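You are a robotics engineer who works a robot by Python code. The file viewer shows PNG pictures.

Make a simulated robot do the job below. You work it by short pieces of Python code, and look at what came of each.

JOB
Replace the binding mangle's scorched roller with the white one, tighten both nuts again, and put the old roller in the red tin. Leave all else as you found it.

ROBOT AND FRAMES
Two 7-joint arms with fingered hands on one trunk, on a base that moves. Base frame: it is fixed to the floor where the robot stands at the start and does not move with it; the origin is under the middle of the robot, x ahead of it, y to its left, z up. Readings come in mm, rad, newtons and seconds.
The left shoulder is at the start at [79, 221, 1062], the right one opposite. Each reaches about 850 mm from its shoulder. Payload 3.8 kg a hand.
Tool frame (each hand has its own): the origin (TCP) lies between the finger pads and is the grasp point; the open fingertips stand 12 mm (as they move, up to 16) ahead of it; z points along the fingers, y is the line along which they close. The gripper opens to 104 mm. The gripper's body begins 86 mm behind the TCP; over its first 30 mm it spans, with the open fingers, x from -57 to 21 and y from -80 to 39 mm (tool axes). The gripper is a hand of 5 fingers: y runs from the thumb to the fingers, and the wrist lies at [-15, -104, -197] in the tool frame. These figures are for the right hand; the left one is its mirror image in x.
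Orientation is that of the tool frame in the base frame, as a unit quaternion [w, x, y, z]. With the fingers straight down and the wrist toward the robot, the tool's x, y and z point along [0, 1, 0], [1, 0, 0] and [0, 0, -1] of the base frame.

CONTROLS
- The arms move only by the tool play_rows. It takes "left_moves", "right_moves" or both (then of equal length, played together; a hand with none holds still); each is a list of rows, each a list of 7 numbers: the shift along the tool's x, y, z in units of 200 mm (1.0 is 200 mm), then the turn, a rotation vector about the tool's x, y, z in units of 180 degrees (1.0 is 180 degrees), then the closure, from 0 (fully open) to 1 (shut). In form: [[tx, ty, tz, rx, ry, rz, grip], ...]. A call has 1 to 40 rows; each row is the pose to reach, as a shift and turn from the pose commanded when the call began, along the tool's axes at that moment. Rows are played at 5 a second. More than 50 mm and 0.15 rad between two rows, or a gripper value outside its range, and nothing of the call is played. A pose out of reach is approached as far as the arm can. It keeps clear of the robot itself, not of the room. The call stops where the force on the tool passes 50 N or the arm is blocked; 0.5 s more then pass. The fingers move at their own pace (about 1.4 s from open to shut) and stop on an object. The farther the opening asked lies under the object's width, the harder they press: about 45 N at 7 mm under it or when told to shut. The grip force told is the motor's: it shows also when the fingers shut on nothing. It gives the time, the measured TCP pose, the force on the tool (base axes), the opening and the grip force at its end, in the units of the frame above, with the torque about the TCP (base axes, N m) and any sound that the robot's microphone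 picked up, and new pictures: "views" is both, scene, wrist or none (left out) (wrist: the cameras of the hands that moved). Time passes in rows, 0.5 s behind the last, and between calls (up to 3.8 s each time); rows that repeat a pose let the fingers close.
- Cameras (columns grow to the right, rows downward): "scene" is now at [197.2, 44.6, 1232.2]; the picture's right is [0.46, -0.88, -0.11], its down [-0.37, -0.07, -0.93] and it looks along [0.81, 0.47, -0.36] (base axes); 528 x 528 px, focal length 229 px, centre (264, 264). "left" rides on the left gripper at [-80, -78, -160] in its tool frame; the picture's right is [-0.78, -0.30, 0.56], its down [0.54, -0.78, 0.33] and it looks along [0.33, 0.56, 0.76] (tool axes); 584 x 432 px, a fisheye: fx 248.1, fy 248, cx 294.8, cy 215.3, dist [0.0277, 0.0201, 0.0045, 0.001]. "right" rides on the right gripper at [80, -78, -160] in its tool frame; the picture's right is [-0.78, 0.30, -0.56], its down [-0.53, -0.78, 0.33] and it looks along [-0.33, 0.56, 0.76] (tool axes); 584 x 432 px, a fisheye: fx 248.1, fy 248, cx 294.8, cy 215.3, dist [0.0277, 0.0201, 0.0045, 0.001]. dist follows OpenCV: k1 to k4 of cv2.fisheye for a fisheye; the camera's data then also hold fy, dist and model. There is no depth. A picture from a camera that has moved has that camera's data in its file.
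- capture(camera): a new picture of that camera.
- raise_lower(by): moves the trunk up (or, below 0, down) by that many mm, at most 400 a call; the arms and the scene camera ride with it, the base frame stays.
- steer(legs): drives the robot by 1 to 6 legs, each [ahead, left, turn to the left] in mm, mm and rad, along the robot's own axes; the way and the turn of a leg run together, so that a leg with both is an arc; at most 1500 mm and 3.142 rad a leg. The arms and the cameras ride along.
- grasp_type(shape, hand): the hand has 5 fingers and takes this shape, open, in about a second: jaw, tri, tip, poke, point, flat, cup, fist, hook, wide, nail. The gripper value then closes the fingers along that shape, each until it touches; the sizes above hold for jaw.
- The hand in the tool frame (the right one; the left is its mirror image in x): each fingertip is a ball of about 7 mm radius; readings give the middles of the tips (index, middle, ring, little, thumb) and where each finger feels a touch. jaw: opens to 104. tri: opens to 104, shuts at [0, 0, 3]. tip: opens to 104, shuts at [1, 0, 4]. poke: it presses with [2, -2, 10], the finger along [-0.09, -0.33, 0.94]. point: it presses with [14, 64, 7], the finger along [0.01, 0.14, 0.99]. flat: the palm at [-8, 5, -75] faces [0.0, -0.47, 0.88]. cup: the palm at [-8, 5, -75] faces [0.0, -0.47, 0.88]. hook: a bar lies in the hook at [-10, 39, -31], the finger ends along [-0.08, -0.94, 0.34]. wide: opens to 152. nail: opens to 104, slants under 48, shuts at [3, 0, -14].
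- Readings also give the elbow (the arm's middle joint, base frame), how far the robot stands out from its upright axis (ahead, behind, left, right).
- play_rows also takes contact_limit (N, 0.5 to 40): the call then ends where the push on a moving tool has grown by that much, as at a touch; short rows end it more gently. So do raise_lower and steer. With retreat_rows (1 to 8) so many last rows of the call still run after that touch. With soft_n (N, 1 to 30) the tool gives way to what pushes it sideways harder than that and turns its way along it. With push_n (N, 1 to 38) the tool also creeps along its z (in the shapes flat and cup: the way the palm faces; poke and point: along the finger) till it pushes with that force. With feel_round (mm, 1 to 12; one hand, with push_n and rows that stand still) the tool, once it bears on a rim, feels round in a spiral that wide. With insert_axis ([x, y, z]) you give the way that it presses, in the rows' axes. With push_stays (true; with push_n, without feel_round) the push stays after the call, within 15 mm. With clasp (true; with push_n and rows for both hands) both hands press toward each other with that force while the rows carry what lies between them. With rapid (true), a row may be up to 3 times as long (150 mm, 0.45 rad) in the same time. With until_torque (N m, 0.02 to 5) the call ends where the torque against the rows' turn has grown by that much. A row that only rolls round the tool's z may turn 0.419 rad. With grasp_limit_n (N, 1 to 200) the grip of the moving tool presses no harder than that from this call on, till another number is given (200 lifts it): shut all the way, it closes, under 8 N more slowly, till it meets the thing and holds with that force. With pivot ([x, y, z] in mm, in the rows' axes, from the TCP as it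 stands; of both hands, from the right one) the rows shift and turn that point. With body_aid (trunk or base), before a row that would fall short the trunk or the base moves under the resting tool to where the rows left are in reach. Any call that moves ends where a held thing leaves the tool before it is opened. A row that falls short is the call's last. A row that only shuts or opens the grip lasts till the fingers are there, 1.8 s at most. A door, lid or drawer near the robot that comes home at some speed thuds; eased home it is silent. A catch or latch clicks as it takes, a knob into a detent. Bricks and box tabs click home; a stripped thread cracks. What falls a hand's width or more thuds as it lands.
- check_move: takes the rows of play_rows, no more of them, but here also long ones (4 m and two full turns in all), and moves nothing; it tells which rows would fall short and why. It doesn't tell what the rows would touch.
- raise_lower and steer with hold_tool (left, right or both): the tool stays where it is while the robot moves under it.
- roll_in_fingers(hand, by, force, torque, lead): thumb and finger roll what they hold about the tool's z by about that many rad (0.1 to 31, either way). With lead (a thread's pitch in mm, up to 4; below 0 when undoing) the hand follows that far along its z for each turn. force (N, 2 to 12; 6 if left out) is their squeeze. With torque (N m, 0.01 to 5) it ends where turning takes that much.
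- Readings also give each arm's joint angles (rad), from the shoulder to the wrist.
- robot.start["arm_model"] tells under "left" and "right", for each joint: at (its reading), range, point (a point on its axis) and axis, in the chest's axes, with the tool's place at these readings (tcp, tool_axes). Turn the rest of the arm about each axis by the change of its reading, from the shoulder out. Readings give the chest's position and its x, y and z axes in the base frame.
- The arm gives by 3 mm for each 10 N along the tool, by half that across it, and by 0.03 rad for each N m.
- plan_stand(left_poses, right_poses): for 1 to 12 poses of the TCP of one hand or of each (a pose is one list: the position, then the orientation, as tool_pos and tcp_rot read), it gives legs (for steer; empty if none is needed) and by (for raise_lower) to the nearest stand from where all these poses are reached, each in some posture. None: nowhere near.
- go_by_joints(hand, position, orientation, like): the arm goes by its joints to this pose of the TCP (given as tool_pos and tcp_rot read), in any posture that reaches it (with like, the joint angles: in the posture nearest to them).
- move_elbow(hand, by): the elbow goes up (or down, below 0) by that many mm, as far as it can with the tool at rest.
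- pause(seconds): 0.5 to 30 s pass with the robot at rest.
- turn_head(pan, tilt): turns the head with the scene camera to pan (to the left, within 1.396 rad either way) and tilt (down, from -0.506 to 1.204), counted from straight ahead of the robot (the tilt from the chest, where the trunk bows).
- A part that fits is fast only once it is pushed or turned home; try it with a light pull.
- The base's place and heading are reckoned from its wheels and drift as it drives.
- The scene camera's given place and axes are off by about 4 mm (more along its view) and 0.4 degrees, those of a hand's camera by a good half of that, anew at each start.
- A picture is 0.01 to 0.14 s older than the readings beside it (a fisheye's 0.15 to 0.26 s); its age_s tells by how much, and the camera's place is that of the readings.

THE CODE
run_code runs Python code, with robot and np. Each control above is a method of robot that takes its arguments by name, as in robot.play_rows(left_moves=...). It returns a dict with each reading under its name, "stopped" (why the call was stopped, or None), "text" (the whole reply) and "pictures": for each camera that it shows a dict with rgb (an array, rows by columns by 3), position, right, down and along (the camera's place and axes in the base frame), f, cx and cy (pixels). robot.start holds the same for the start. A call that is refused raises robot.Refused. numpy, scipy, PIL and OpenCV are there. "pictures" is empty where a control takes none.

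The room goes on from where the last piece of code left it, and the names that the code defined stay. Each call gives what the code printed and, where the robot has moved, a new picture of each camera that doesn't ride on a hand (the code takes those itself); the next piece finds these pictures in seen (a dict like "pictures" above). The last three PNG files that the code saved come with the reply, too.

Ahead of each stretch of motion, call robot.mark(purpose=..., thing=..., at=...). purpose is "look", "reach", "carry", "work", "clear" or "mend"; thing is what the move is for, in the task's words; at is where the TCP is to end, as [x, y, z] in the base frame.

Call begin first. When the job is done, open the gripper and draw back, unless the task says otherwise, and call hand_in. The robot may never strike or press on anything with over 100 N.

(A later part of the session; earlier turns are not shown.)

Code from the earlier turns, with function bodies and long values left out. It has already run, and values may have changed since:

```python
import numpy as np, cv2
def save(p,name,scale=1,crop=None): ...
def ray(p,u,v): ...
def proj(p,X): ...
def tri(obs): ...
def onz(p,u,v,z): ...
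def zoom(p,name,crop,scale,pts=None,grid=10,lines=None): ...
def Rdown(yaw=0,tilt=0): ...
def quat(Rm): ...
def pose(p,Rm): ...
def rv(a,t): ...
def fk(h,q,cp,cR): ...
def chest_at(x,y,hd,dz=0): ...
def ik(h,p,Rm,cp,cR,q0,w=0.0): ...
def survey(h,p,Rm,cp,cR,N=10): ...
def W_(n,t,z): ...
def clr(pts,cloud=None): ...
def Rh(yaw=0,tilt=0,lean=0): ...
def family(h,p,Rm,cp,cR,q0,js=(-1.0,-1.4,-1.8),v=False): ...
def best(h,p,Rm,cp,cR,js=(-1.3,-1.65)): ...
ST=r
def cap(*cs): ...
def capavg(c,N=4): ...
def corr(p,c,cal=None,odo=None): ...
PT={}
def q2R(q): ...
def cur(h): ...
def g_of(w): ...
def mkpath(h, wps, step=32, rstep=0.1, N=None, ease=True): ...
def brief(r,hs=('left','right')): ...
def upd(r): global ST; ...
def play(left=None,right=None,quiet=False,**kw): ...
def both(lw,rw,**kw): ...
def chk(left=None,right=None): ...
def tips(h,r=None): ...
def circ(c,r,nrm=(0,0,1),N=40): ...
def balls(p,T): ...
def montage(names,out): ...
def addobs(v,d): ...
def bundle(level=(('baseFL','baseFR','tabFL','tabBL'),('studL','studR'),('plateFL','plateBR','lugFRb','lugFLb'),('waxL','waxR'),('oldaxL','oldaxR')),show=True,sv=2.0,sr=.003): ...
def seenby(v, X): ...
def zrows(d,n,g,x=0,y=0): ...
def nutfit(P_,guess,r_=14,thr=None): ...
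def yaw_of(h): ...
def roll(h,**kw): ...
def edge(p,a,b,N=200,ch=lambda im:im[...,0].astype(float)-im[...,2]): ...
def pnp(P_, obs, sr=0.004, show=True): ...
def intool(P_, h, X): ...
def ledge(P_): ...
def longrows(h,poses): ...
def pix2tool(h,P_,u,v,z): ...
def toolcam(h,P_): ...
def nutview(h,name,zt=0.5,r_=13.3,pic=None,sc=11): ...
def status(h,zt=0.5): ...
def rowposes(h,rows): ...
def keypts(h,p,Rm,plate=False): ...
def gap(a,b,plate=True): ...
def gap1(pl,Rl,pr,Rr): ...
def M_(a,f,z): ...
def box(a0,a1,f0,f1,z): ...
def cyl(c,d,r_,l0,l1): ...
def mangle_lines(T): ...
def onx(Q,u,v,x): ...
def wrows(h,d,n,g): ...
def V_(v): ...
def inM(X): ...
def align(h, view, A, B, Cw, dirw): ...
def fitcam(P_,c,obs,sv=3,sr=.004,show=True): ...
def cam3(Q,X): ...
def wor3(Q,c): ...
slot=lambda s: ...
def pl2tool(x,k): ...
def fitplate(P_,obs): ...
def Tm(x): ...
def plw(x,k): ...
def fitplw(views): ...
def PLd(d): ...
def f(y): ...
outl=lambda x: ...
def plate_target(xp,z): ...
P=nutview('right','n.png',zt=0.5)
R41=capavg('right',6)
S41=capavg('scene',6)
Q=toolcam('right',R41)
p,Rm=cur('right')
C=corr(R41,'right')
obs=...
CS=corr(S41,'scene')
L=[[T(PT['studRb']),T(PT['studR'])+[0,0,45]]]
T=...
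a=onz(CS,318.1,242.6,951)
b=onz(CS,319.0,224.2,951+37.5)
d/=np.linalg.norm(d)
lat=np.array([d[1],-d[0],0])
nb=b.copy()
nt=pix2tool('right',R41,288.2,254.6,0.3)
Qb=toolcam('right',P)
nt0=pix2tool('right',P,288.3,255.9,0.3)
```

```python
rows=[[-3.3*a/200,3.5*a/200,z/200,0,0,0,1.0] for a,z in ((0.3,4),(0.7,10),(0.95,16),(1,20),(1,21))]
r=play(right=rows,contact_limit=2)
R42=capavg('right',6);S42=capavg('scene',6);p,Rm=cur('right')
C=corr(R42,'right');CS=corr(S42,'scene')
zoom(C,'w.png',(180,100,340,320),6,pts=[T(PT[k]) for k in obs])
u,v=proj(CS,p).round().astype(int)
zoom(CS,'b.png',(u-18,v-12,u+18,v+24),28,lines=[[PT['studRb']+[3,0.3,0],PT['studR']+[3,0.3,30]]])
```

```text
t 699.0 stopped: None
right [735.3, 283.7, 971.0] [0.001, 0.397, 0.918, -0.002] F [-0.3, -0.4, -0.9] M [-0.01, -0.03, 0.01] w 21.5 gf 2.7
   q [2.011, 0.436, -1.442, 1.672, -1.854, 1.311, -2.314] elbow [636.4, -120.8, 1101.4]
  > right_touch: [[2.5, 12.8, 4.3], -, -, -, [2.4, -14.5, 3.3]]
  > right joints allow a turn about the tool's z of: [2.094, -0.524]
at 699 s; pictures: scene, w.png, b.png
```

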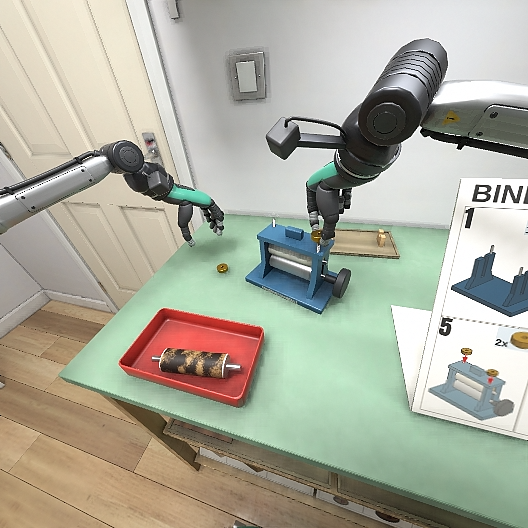

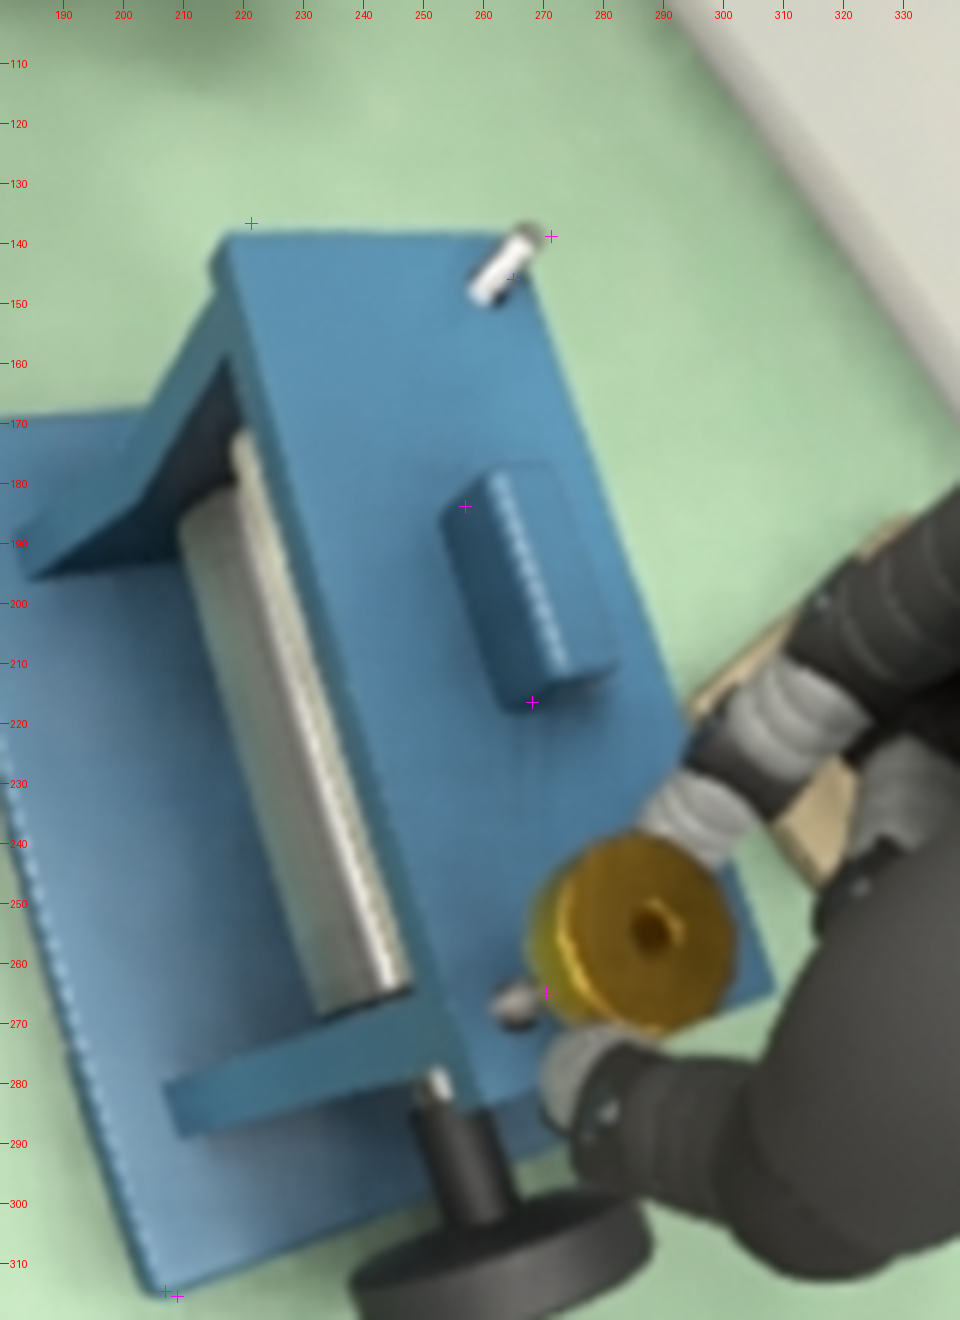

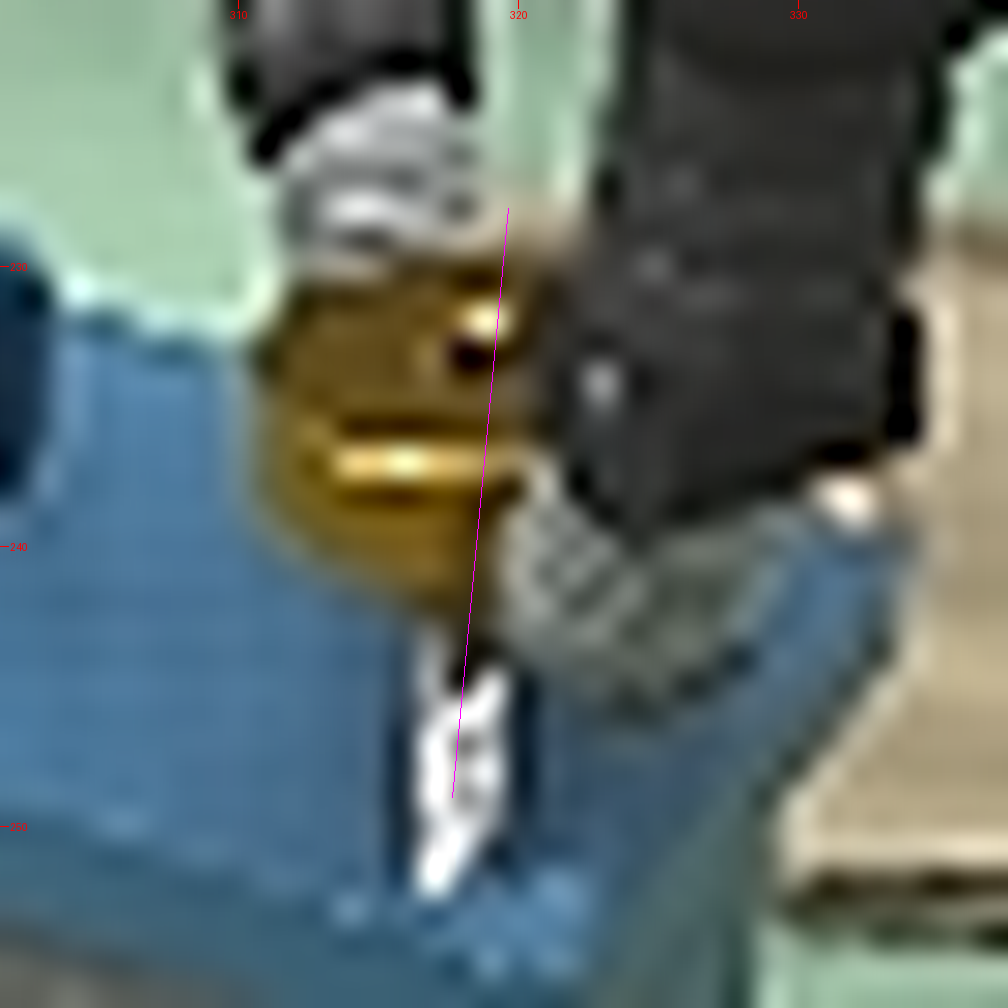

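```python
obs={'studL':(267.5,138.7),'plateFL':(217.5,138.0),'lugFLb':(252.5,185),'lugFRb':(264,218),'studRb':(265.3,267.2),'studLb':(260.5,148),'plateBR':(308.7,264.3),'baseFR':(203.5,313.5),'bFRt':(206,315)}
for ob in (obs,{k:v for k,v in obs.items() if k not in('baseFR','bFRt')}):
    T=pnp(C,ob); print('stud in tool',intool(C,'right',T(PT['studR'])).round(1),intool(C,'right',T(PT['studRb'])).round(1))
    print({k:(proj(C,T(PT[k]))-np.array(v)).round(1).tolist() for k,v in ob.items()})
for z in (30,32,34,36): print(pix2tool('right',R42,265.3,267.2,z))
print(R41['position'],R42['position'],R42.get('age_s'))
print(intool(C,'right',p), intool(corr(R41,'right'),'right',[730.6,282.5,990.0]))
Q=toolcam('right',R42)
nt=pix2tool('right',R42,288.2,254.6,0.3)
zoom(Q,'n.png',(255,230,310,280),18,lines=[circ(nt,13.3),circ(nt+[0,0,11],13.3),circ(nt+[0,0,32],3),circ(nt+[0,0,35],3)],pts=[nt])
```

```text
shift [-0.3 -1.  -1.4] rot [ 0.0087 -0.0043 -0.0001] res 1.2
stud in tool [ 1.3 -3.8 20.4] [ 1.3 -3.7 34.4]
{'studL': [-0.0, 1.2], 'plateFL': [-0.2, -0.1], 'lugFLb': [0.1, 0.3], 'lugFRb': [-0.5, -0.0], 'studRb': [0.1, -0.7], 'studLb': [0.7, -1.0], 'plateBR': [-0.3, -0.5], 'baseFR': [0.3, 1.0], 'bFRt': [-0.3, 0.3]}
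shift [-1.1 -1.3 -0.2] rot [ 0.0006  0.0004 -0.0022] res 1.13
stud in tool [ 1.7 -4.7 18.6] [ 1.7 -4.7 32.6]
{'studL': [-0.1, 1.1], 'plateFL': [-0.5, -0.2], 'lugFLb': [0.0, 0.3], 'lugFRb': [-0.4, 0.1], 'studRb': [0.3, -0.3], 'studLb': [0.5, -1.0], 'plateBR': [0.2, 0.0]}
[ 3.  -6.1 30. ]
[ 2.2 -5.3 32. ]
[ 1.4 -4.5 34. ]
[ 0.6 -3.8 36. ]
[ 618.   287.2 1150.4] [ 622.7  290.  1129.3] 0.231
[-1.55995361  0.03899806 -1.77475313] [-0.46439972  1.42934685  0.14202833]
at 699 s; pictures: n.png
```

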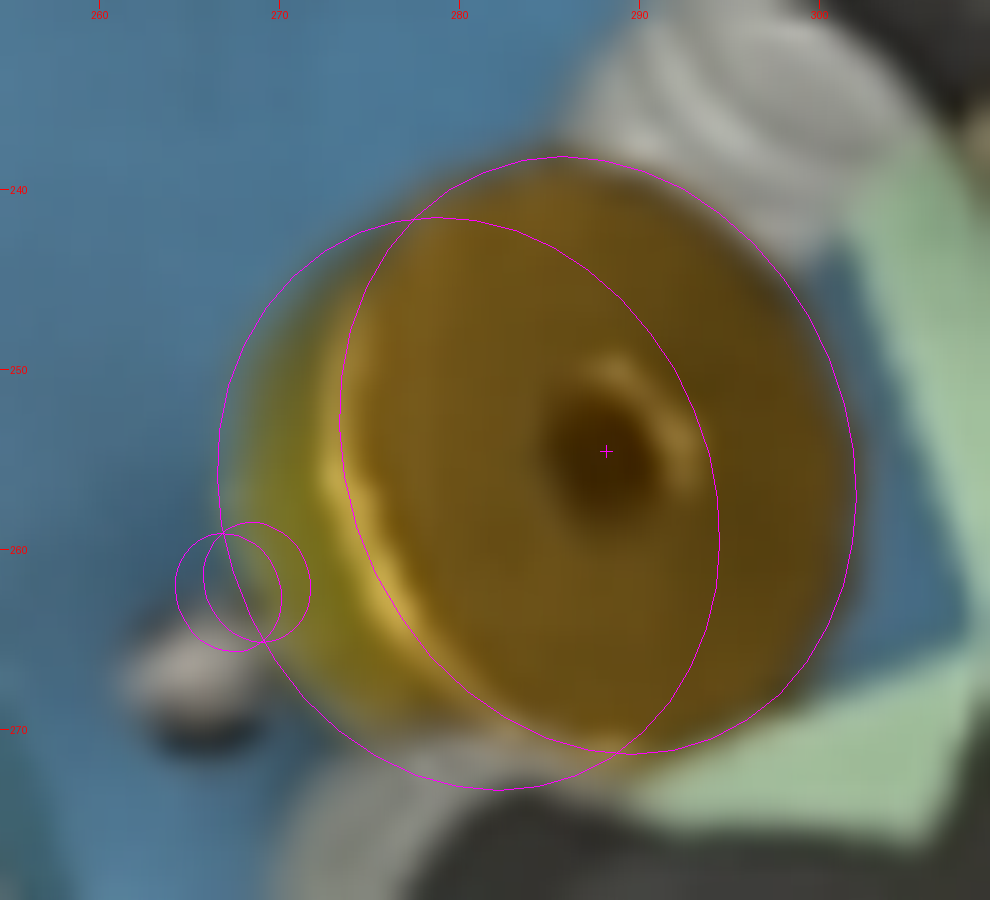

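```python
r=upd(robot.pause(seconds=0.5));brief(r,['right'])
R43=capavg('right',6);S43=capavg('scene',6);p,Rm=cur('right')
print(np.abs(R43['rgb'].astype(float)-R42['rgb']).mean(),R43['position'],R43.get('age_s'))
Q=toolcam('right',R43)
zoom(Q,'n.png',(255,230,310,280),18,lines=[circ(nt,13.3),circ(nt+[0,0,11],13.3),circ(nt+[0,0,32],3),circ(nt+[0,0,35],3)],pts=[nt])
CS=corr(S43,'scene')
zoom(CS,'b.png',(u-18,v-12,u+18,v+24),28,lines=[[PT['studRb'],PT['studR']+[0,0,30]]])
```

```text
t 699.5 stopped: None
right [735.2, 283.6, 970.9] [0.001, 0.397, 0.918, -0.002] F [0.2, 0.6, 0.1] M [-0.02, 0.01, 0.01] w 21.5 gf 2.7
   q [2.011, 0.436, -1.442, 1.672, -1.854, 1.311, -2.314] elbow [636.4, -120.8, 1101.4]
  > left_mean force: [0.21, 0.33, -0.15]
  > right_mean force: [-0.2, 0.25, -0.16]
  > right_touch: [[2.3, 13.1, 3.5], -, -, -, [2.7, -14.1, 3.4]]
4.6031360984271945 [ 622.7  289.9 1129.3] 0.24
at 700 s; pictures: scene, n.png, b.png
```

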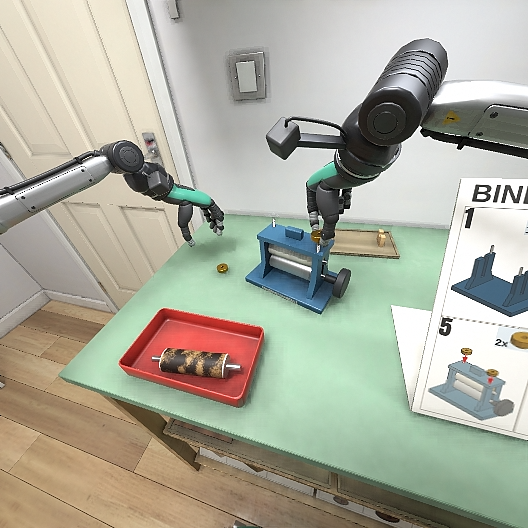

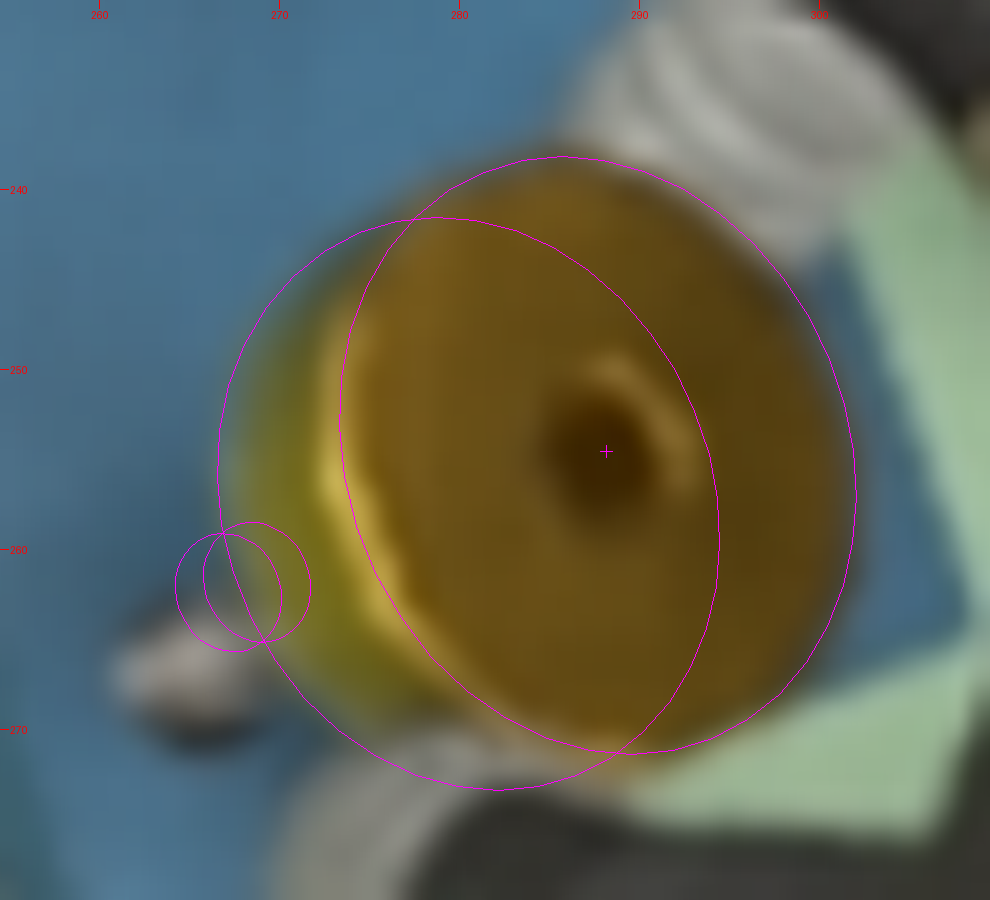

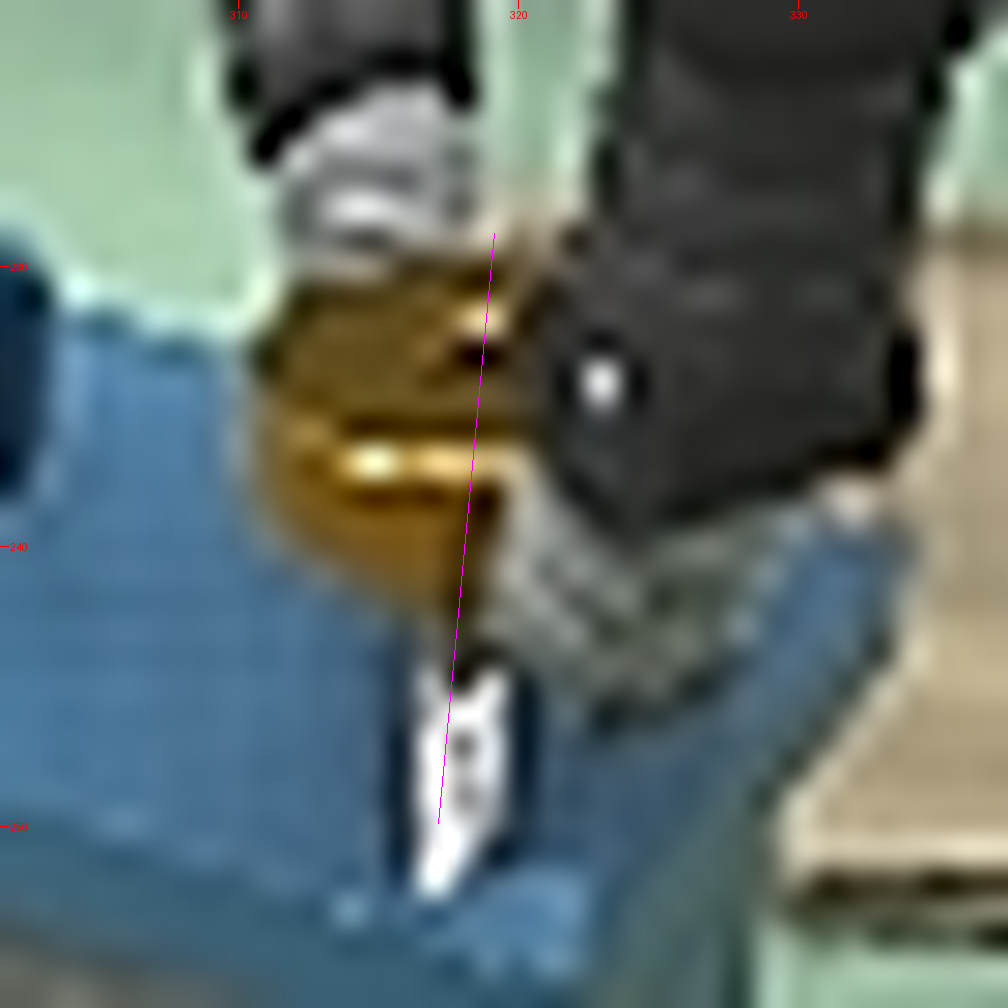

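```python
dx,dy=0.6,-5.1
robot.mark(purpose='carry',thing='right nut',at=[731.0,281.0,955.0])
seq=[(0.5,0.7),(1,1.5),(1,2.5)]+[(1,z) for z in np.arange(4,17.1,1.0)]
rows=[[dx*a/200,dy*a/200,z/200,0,0,0,1.0] for a,z in seq]
r=play(right=rows,contact_limit=1.5)
print(ST['right_fingertips'])
_=status('right')
```

```text
t 701.1 stopped: stopped in row 6 (right hand): the force on the tool changed by as much as was asked; the commanded pose now lies on the row's line, as far along as the tool got
right [730.6, 280.5, 966.9] [0.001, 0.397, 0.918, -0.002] F [-0.1, 0.7, -0.3] M [0.01, 0.03, 0.01] w 21.5 gf 2.9
   q [2.007, 0.449, -1.442, 1.7, -1.859, 1.311, -2.3] elbow [640.0, -119.5, 1102.0]
  > right_touch: [[2.0, 13.1, 3.7], -, -, -, [2.3, -13.6, 3.1]]
  > right joints allow a turn about the tool's z of: [2.094, -0.524]
  > stopped in row 6 (right hand): the force on the tool changed by as much as was asked; the commanded pose now lies on the row's line, as far along as the tool got
[[0.0, 17.6, 4.2], [-7.9, -3.3, -52.6], [-24.9, -6.2, -60.2], [-35.6, -6.7, -65.7], [-0.7, -19.7, 3.1]]
at 701 s; pictures: scene, m.png
```

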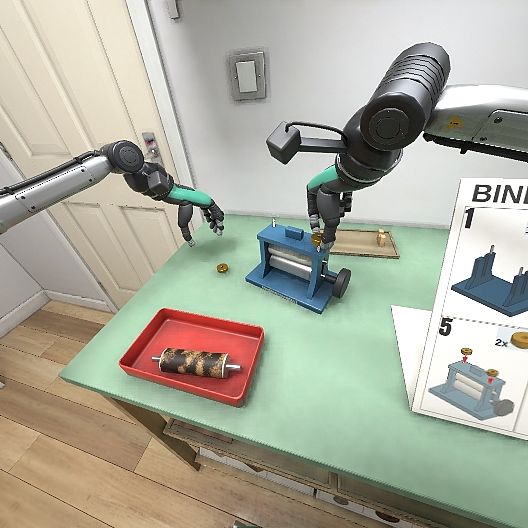

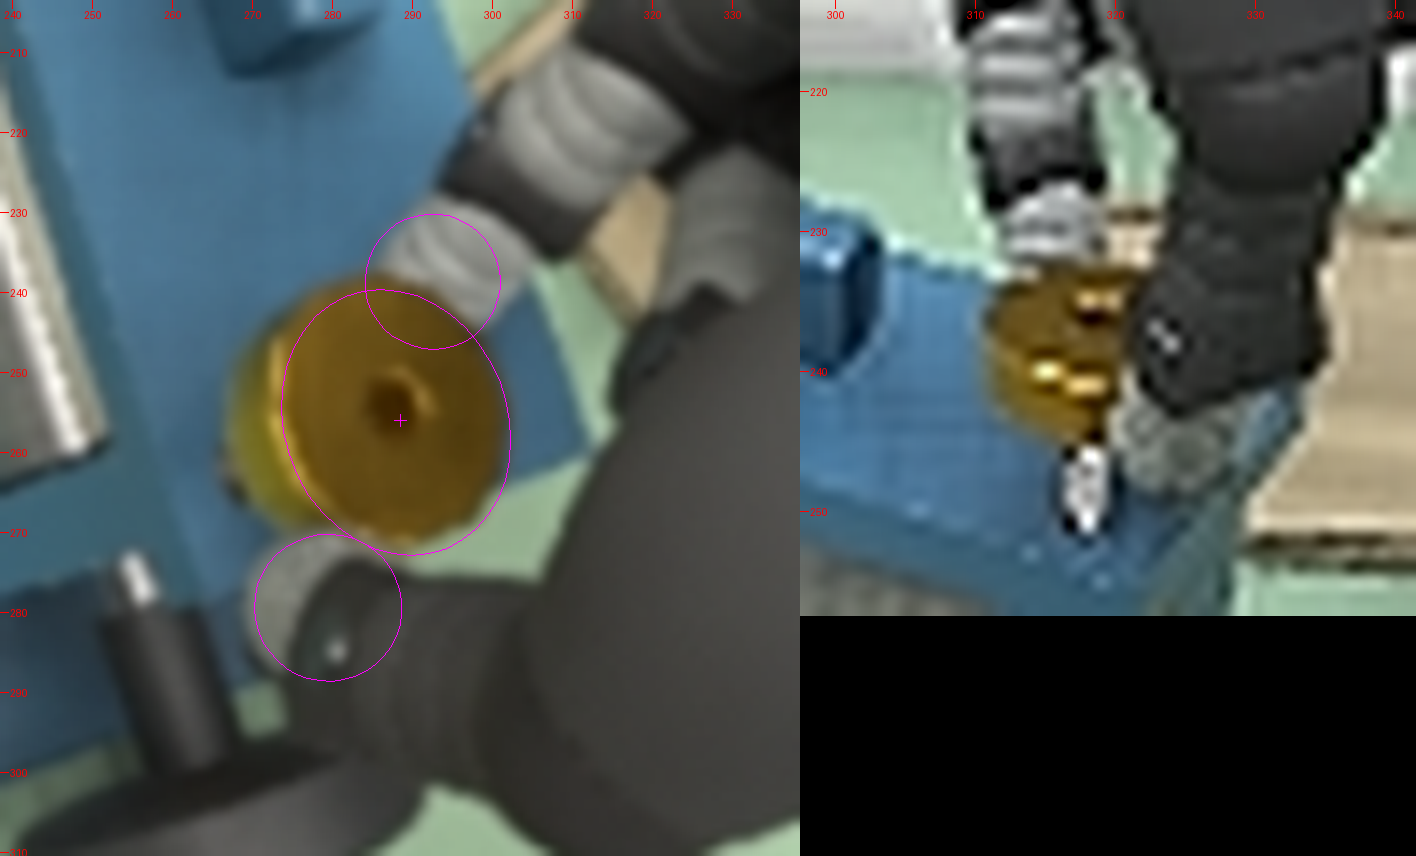

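```python
R44=capavg('right',8);S44=capavg('scene',8);p,Rm=cur('right')
Q=toolcam('right',R44);C=corr(R44,'right')
nt=pix2tool('right',R44,287.7,254.3,0.5);print(nt)
zoom(Q,'n.png',(255,230,315,282),17,lines=[circ(nt,13.3),circ(nt+[0,0,11],13.3),circ(nt+[0,0,29],3.6)],pts=[nt])
zoom(C,'w.png',(190,110,320,320),6)
CS=corr(S44,'scene')
zoom(CS,'b.png',(u-18,v-12,u+18,v+24),28,lines=[[PT['studRb'],PT['studR']+[0,0,30]]])
```

```text
[1.2 1.  0.5]
at 701 s; pictures: n.png, w.png, b.png
```

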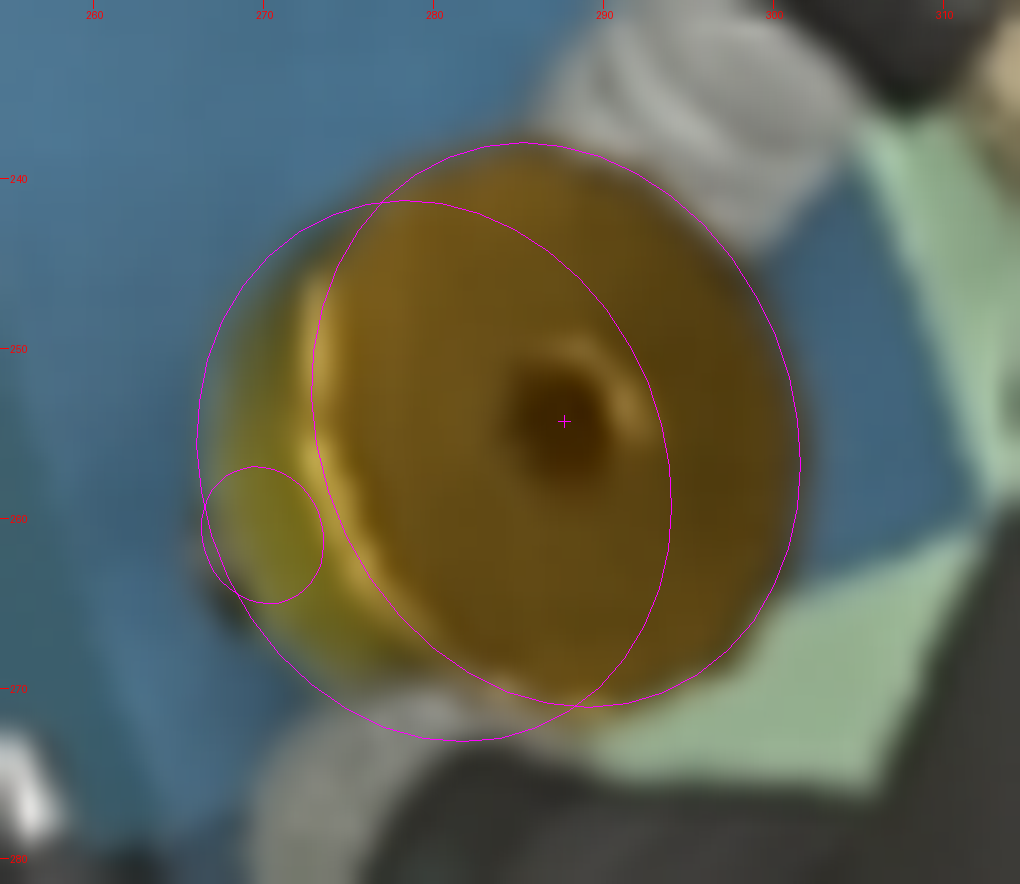

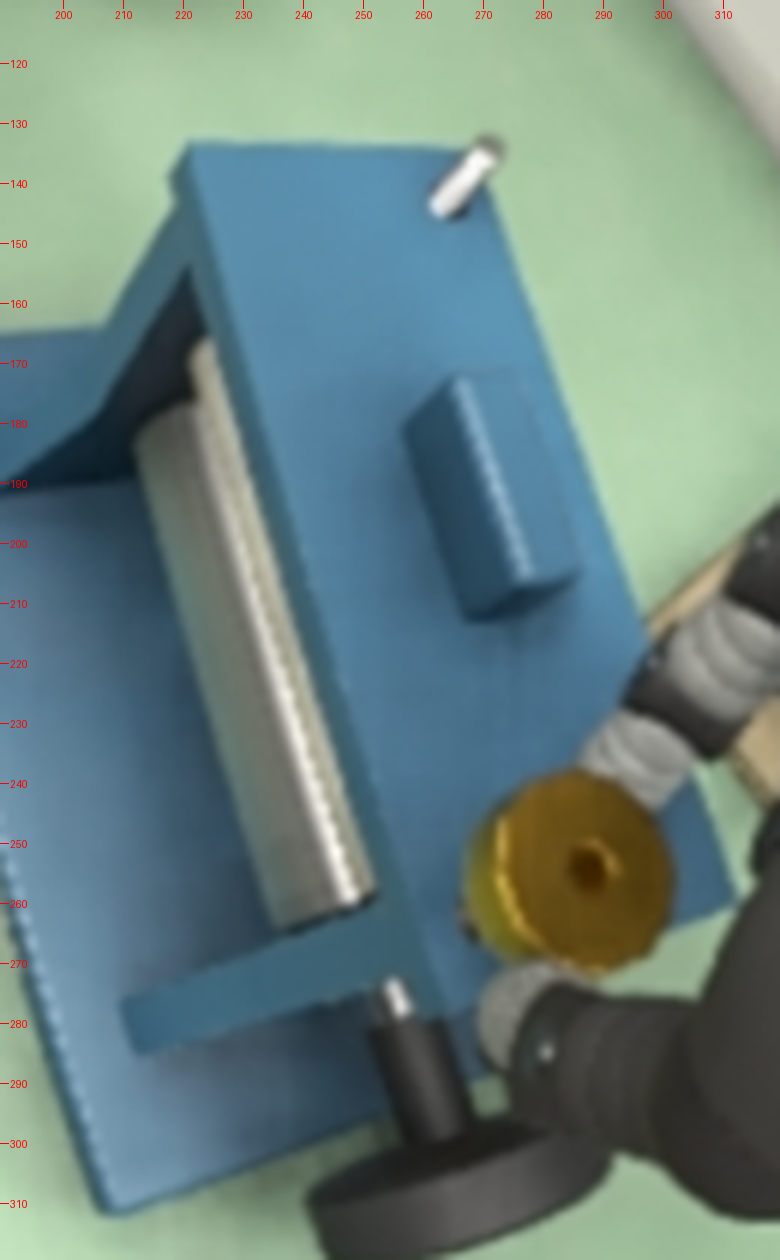

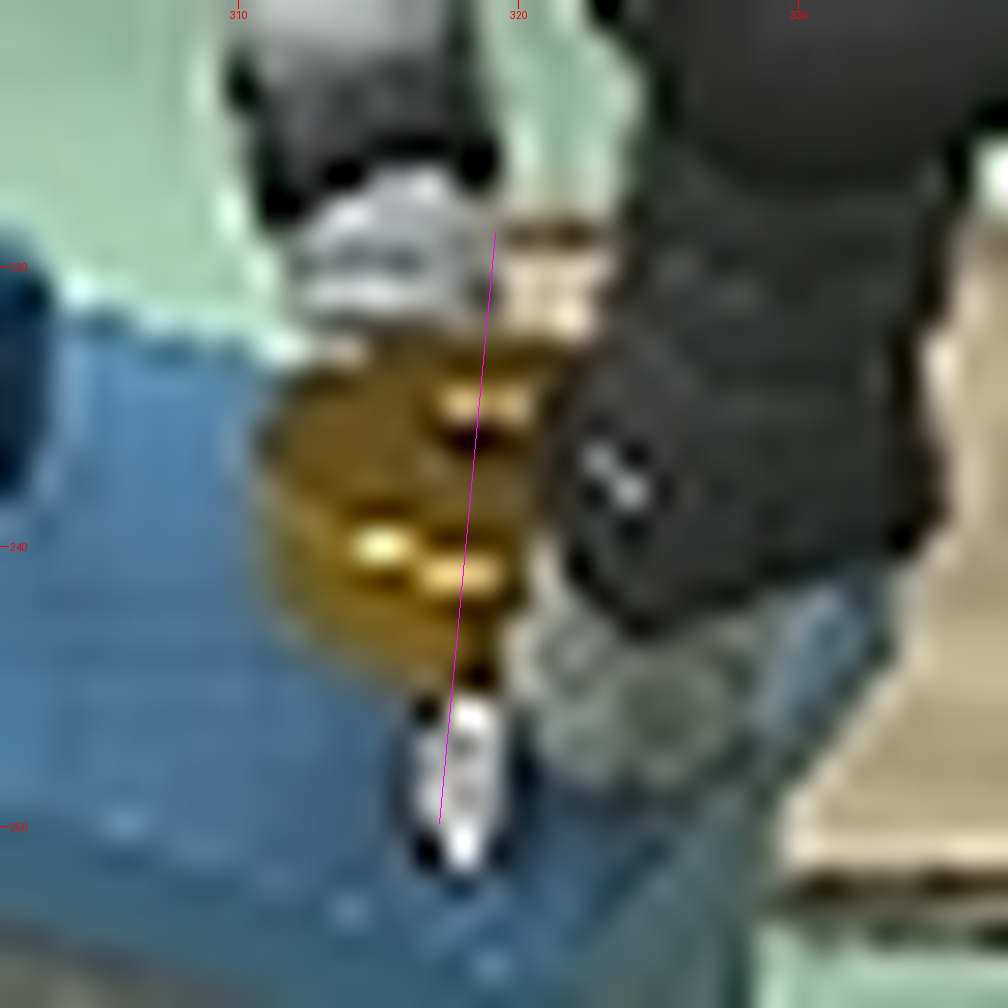

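```python
print([ (pix2tool('right',R44,269.4,262.6,z)-nt).round(1) for z in (28,29.5,31)])
dx,dy=-0.5,-1.2
seq=[(0.7,0.4),(1,1.0)]+[(1,z) for z in np.arange(2,13.1,1.0)]
rows=[[dx*a/200,dy*a/200,z/200,0,0,0,1.0] for a,z in seq]
r=play(right=rows,contact_limit=2.5)
print(ST['right_fingertips'])
_=status('right')
```

```text
[array([ 0.6, -2.3, 27.5]), array([ 0. , -1.6, 29. ]), array([-0.7, -1. , 30.5])]
t 702.5 stopped: stopped in row 4 (right hand): the force on the tool changed by as much as was asked; the commanded pose now lies on the row's line, as far along as the tool got
right [729.6, 280.2, 966.7] [0.001, 0.397, 0.918, -0.002] F [1.3, 0.9, -0.2] M [0.04, 0.01, -0.02] w 21.2 gf 3.7
   q [2.007, 0.454, -1.442, 1.705, -1.861, 1.311, -2.299] elbow [638.7, -123.2, 1098.7]
  > right_touch: [[3.0, 14.7, 4.1], -, -, -, [3.5, -13.9, 2.6]]
  > right joints allow a turn about the tool's z of: [2.094, -0.524]
  > stopped in row 4 (right hand): the force on the tool changed by as much as was asked; the commanded pose now lies on the row's line, as far along as the tool got
[[0.0, 17.6, 4.2], [-7.8, -3.5, -54.0], [-24.9, -6.2, -60.2], [-37.1, -7.7, -66.7], [-0.7, -19.7, 3.1]]
at 703 s; pictures: scene, m.png
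```

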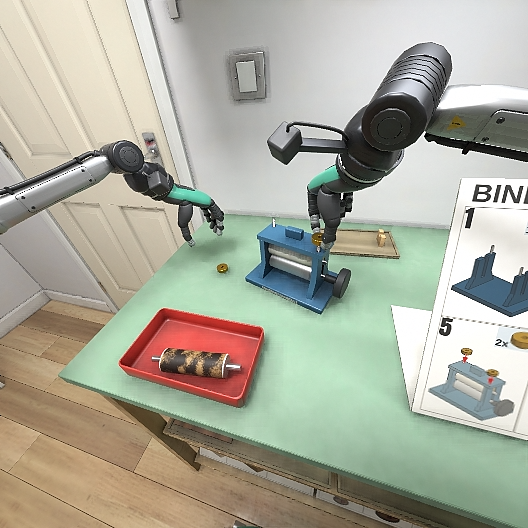

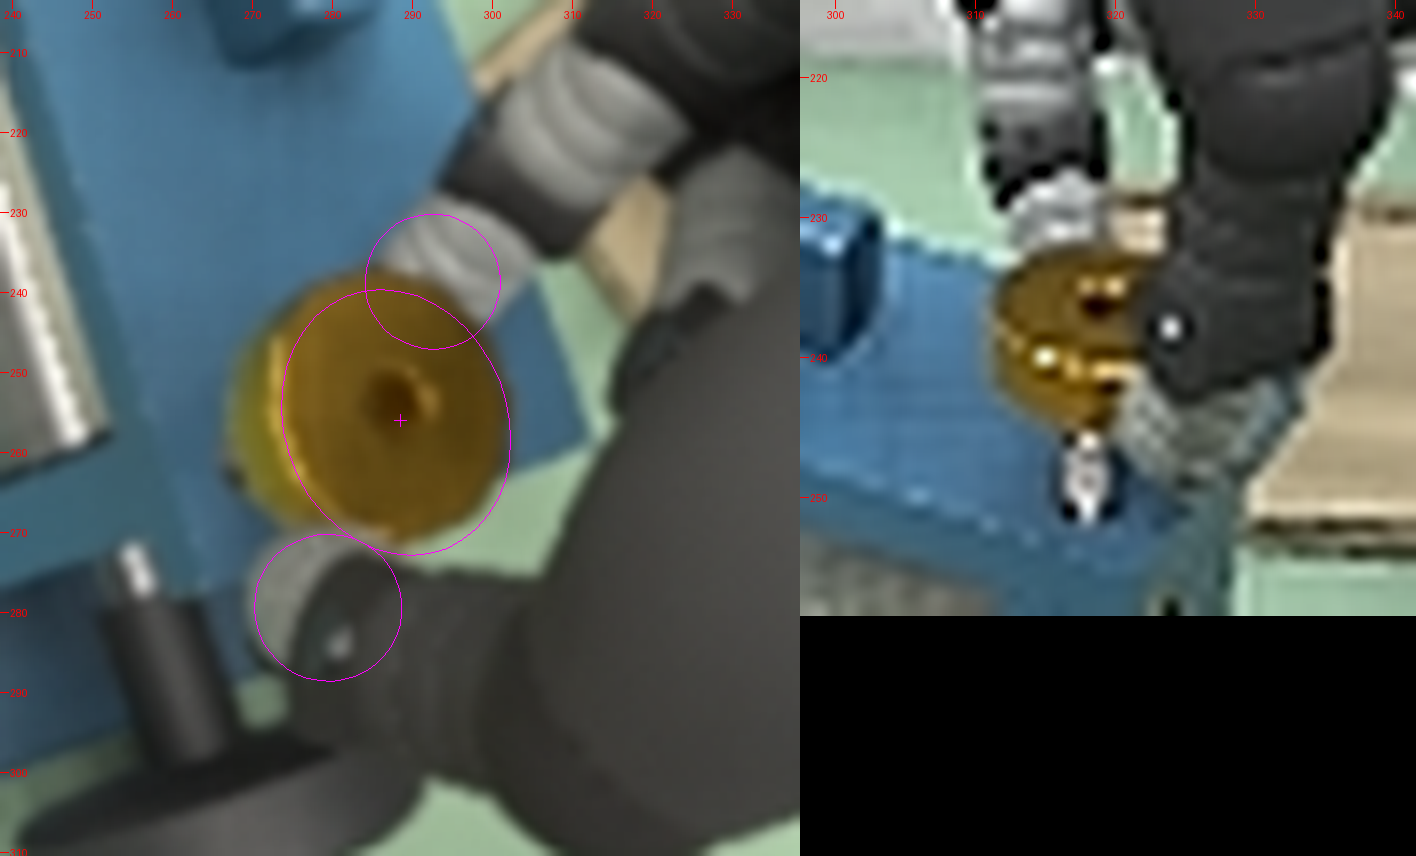

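```python
R45=capavg('right',8);S45=capavg('scene',8);p,Rm=cur('right')
Q=toolcam('right',R45);C=corr(R45,'right')
nt=pix2tool('right',R45,287.9,253.8,0.3);print(nt,intool(C,'right',p))
zoom(Q,'n.png',(255,230,315,282),17,lines=[circ(nt,13.3),circ(nt+[0,0,11],13.3),circ(nt+[0,0,27],3.6)],pts=[nt])
zoom(C,'w.png',(190,110,320,320),6)
CS=corr(S45,'scene')
nb=onz(CS,319.0,235.9,963.5);print(nb)
zoom(CS,'b.png',(u-18,v-12,u+18,v+24),28,lines=[[PT['studRb']+[0.4,-1.1,0],PT['studR']+[0.4,-1.1,30]],circ(nb,13.3),circ(nb-[0,0,11],13.3)])
```

```text
[1.3 1.4 0.3] [-1.33725962 -0.47126458  0.90256487]
[736.1 285.1 963.5]
at 703 s; pictures: n.png, w.png, b.png
```

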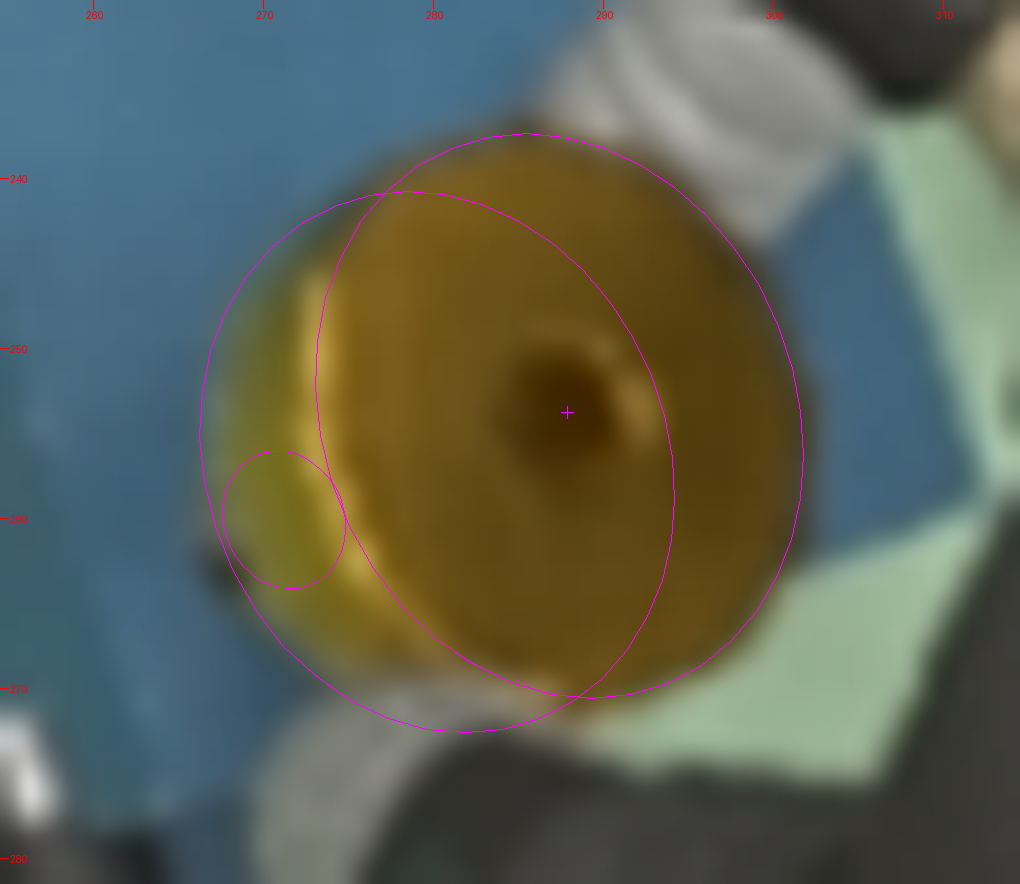

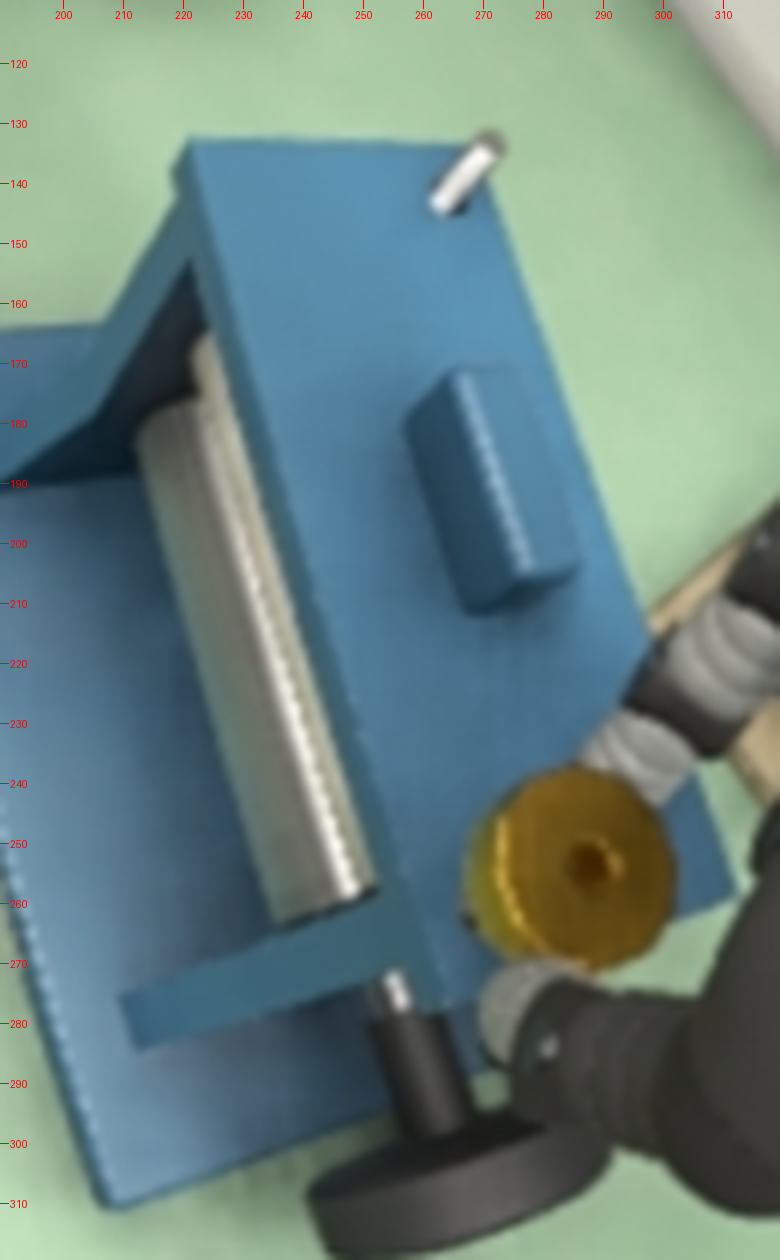

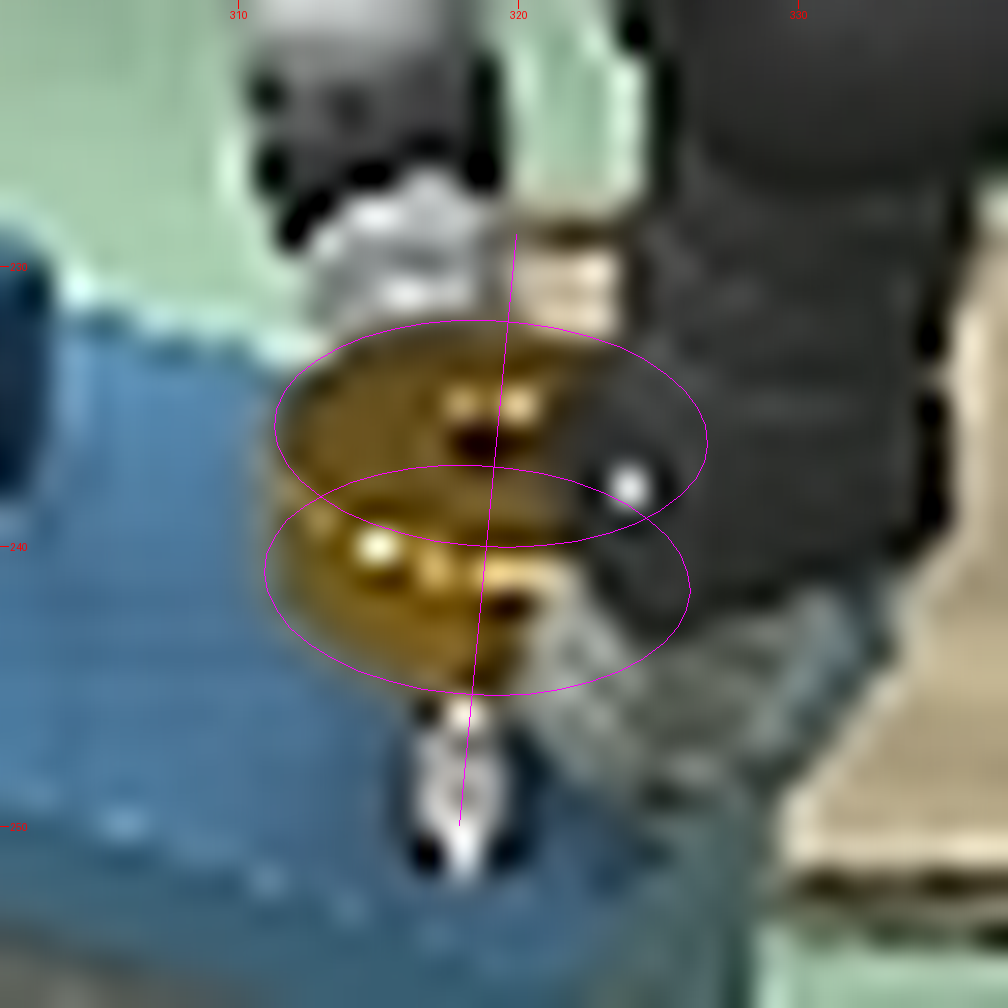

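```python
dx,dy=0.7,-1.5
seq=[(0.3,-0.8),(0.9,-1.0),(1,-0.5),(1,0.3)]+[(1,z) for z in np.arange(1,13.1,1.0)]
rows=[[dx*a/200,dy*a/200,z/200,0,0,0,1.0] for a,z in seq]
r=play(right=rows,contact_limit=3)
print(ST['right_fingertips'])
_=status('right')
```

```text
t 704.9 stopped: stopped in row 10 (right hand): the held thing left the tool; the commanded pose is now the measured one
right [727.1, 279.4, 962.3] [0.001, 0.397, 0.918, -0.002] F [0.1, 0.1, 0.7] M [0.0, 0.02, 0.0] w 8.9 gf 0.0
   q [2.002, 0.457, -1.445, 1.719, -1.866, 1.311, -2.288] elbow [638.2, -128.6, 1100.1]
  > right joints allow a turn about the tool's z of: [2.094, -0.524]
  > heard: thud
  > stopped in row 10 (right hand): the held thing left the tool; the commanded pose is now the measured one
[[1.0, 12.1, 3.8], [-9.5, -4.2, -47.6], [-25.0, -7.4, -55.2], [-35.9, -7.5, -61.9], [-0.2, -11.0, 3.4]]
at 705 s; pictures: scene, m.png
```

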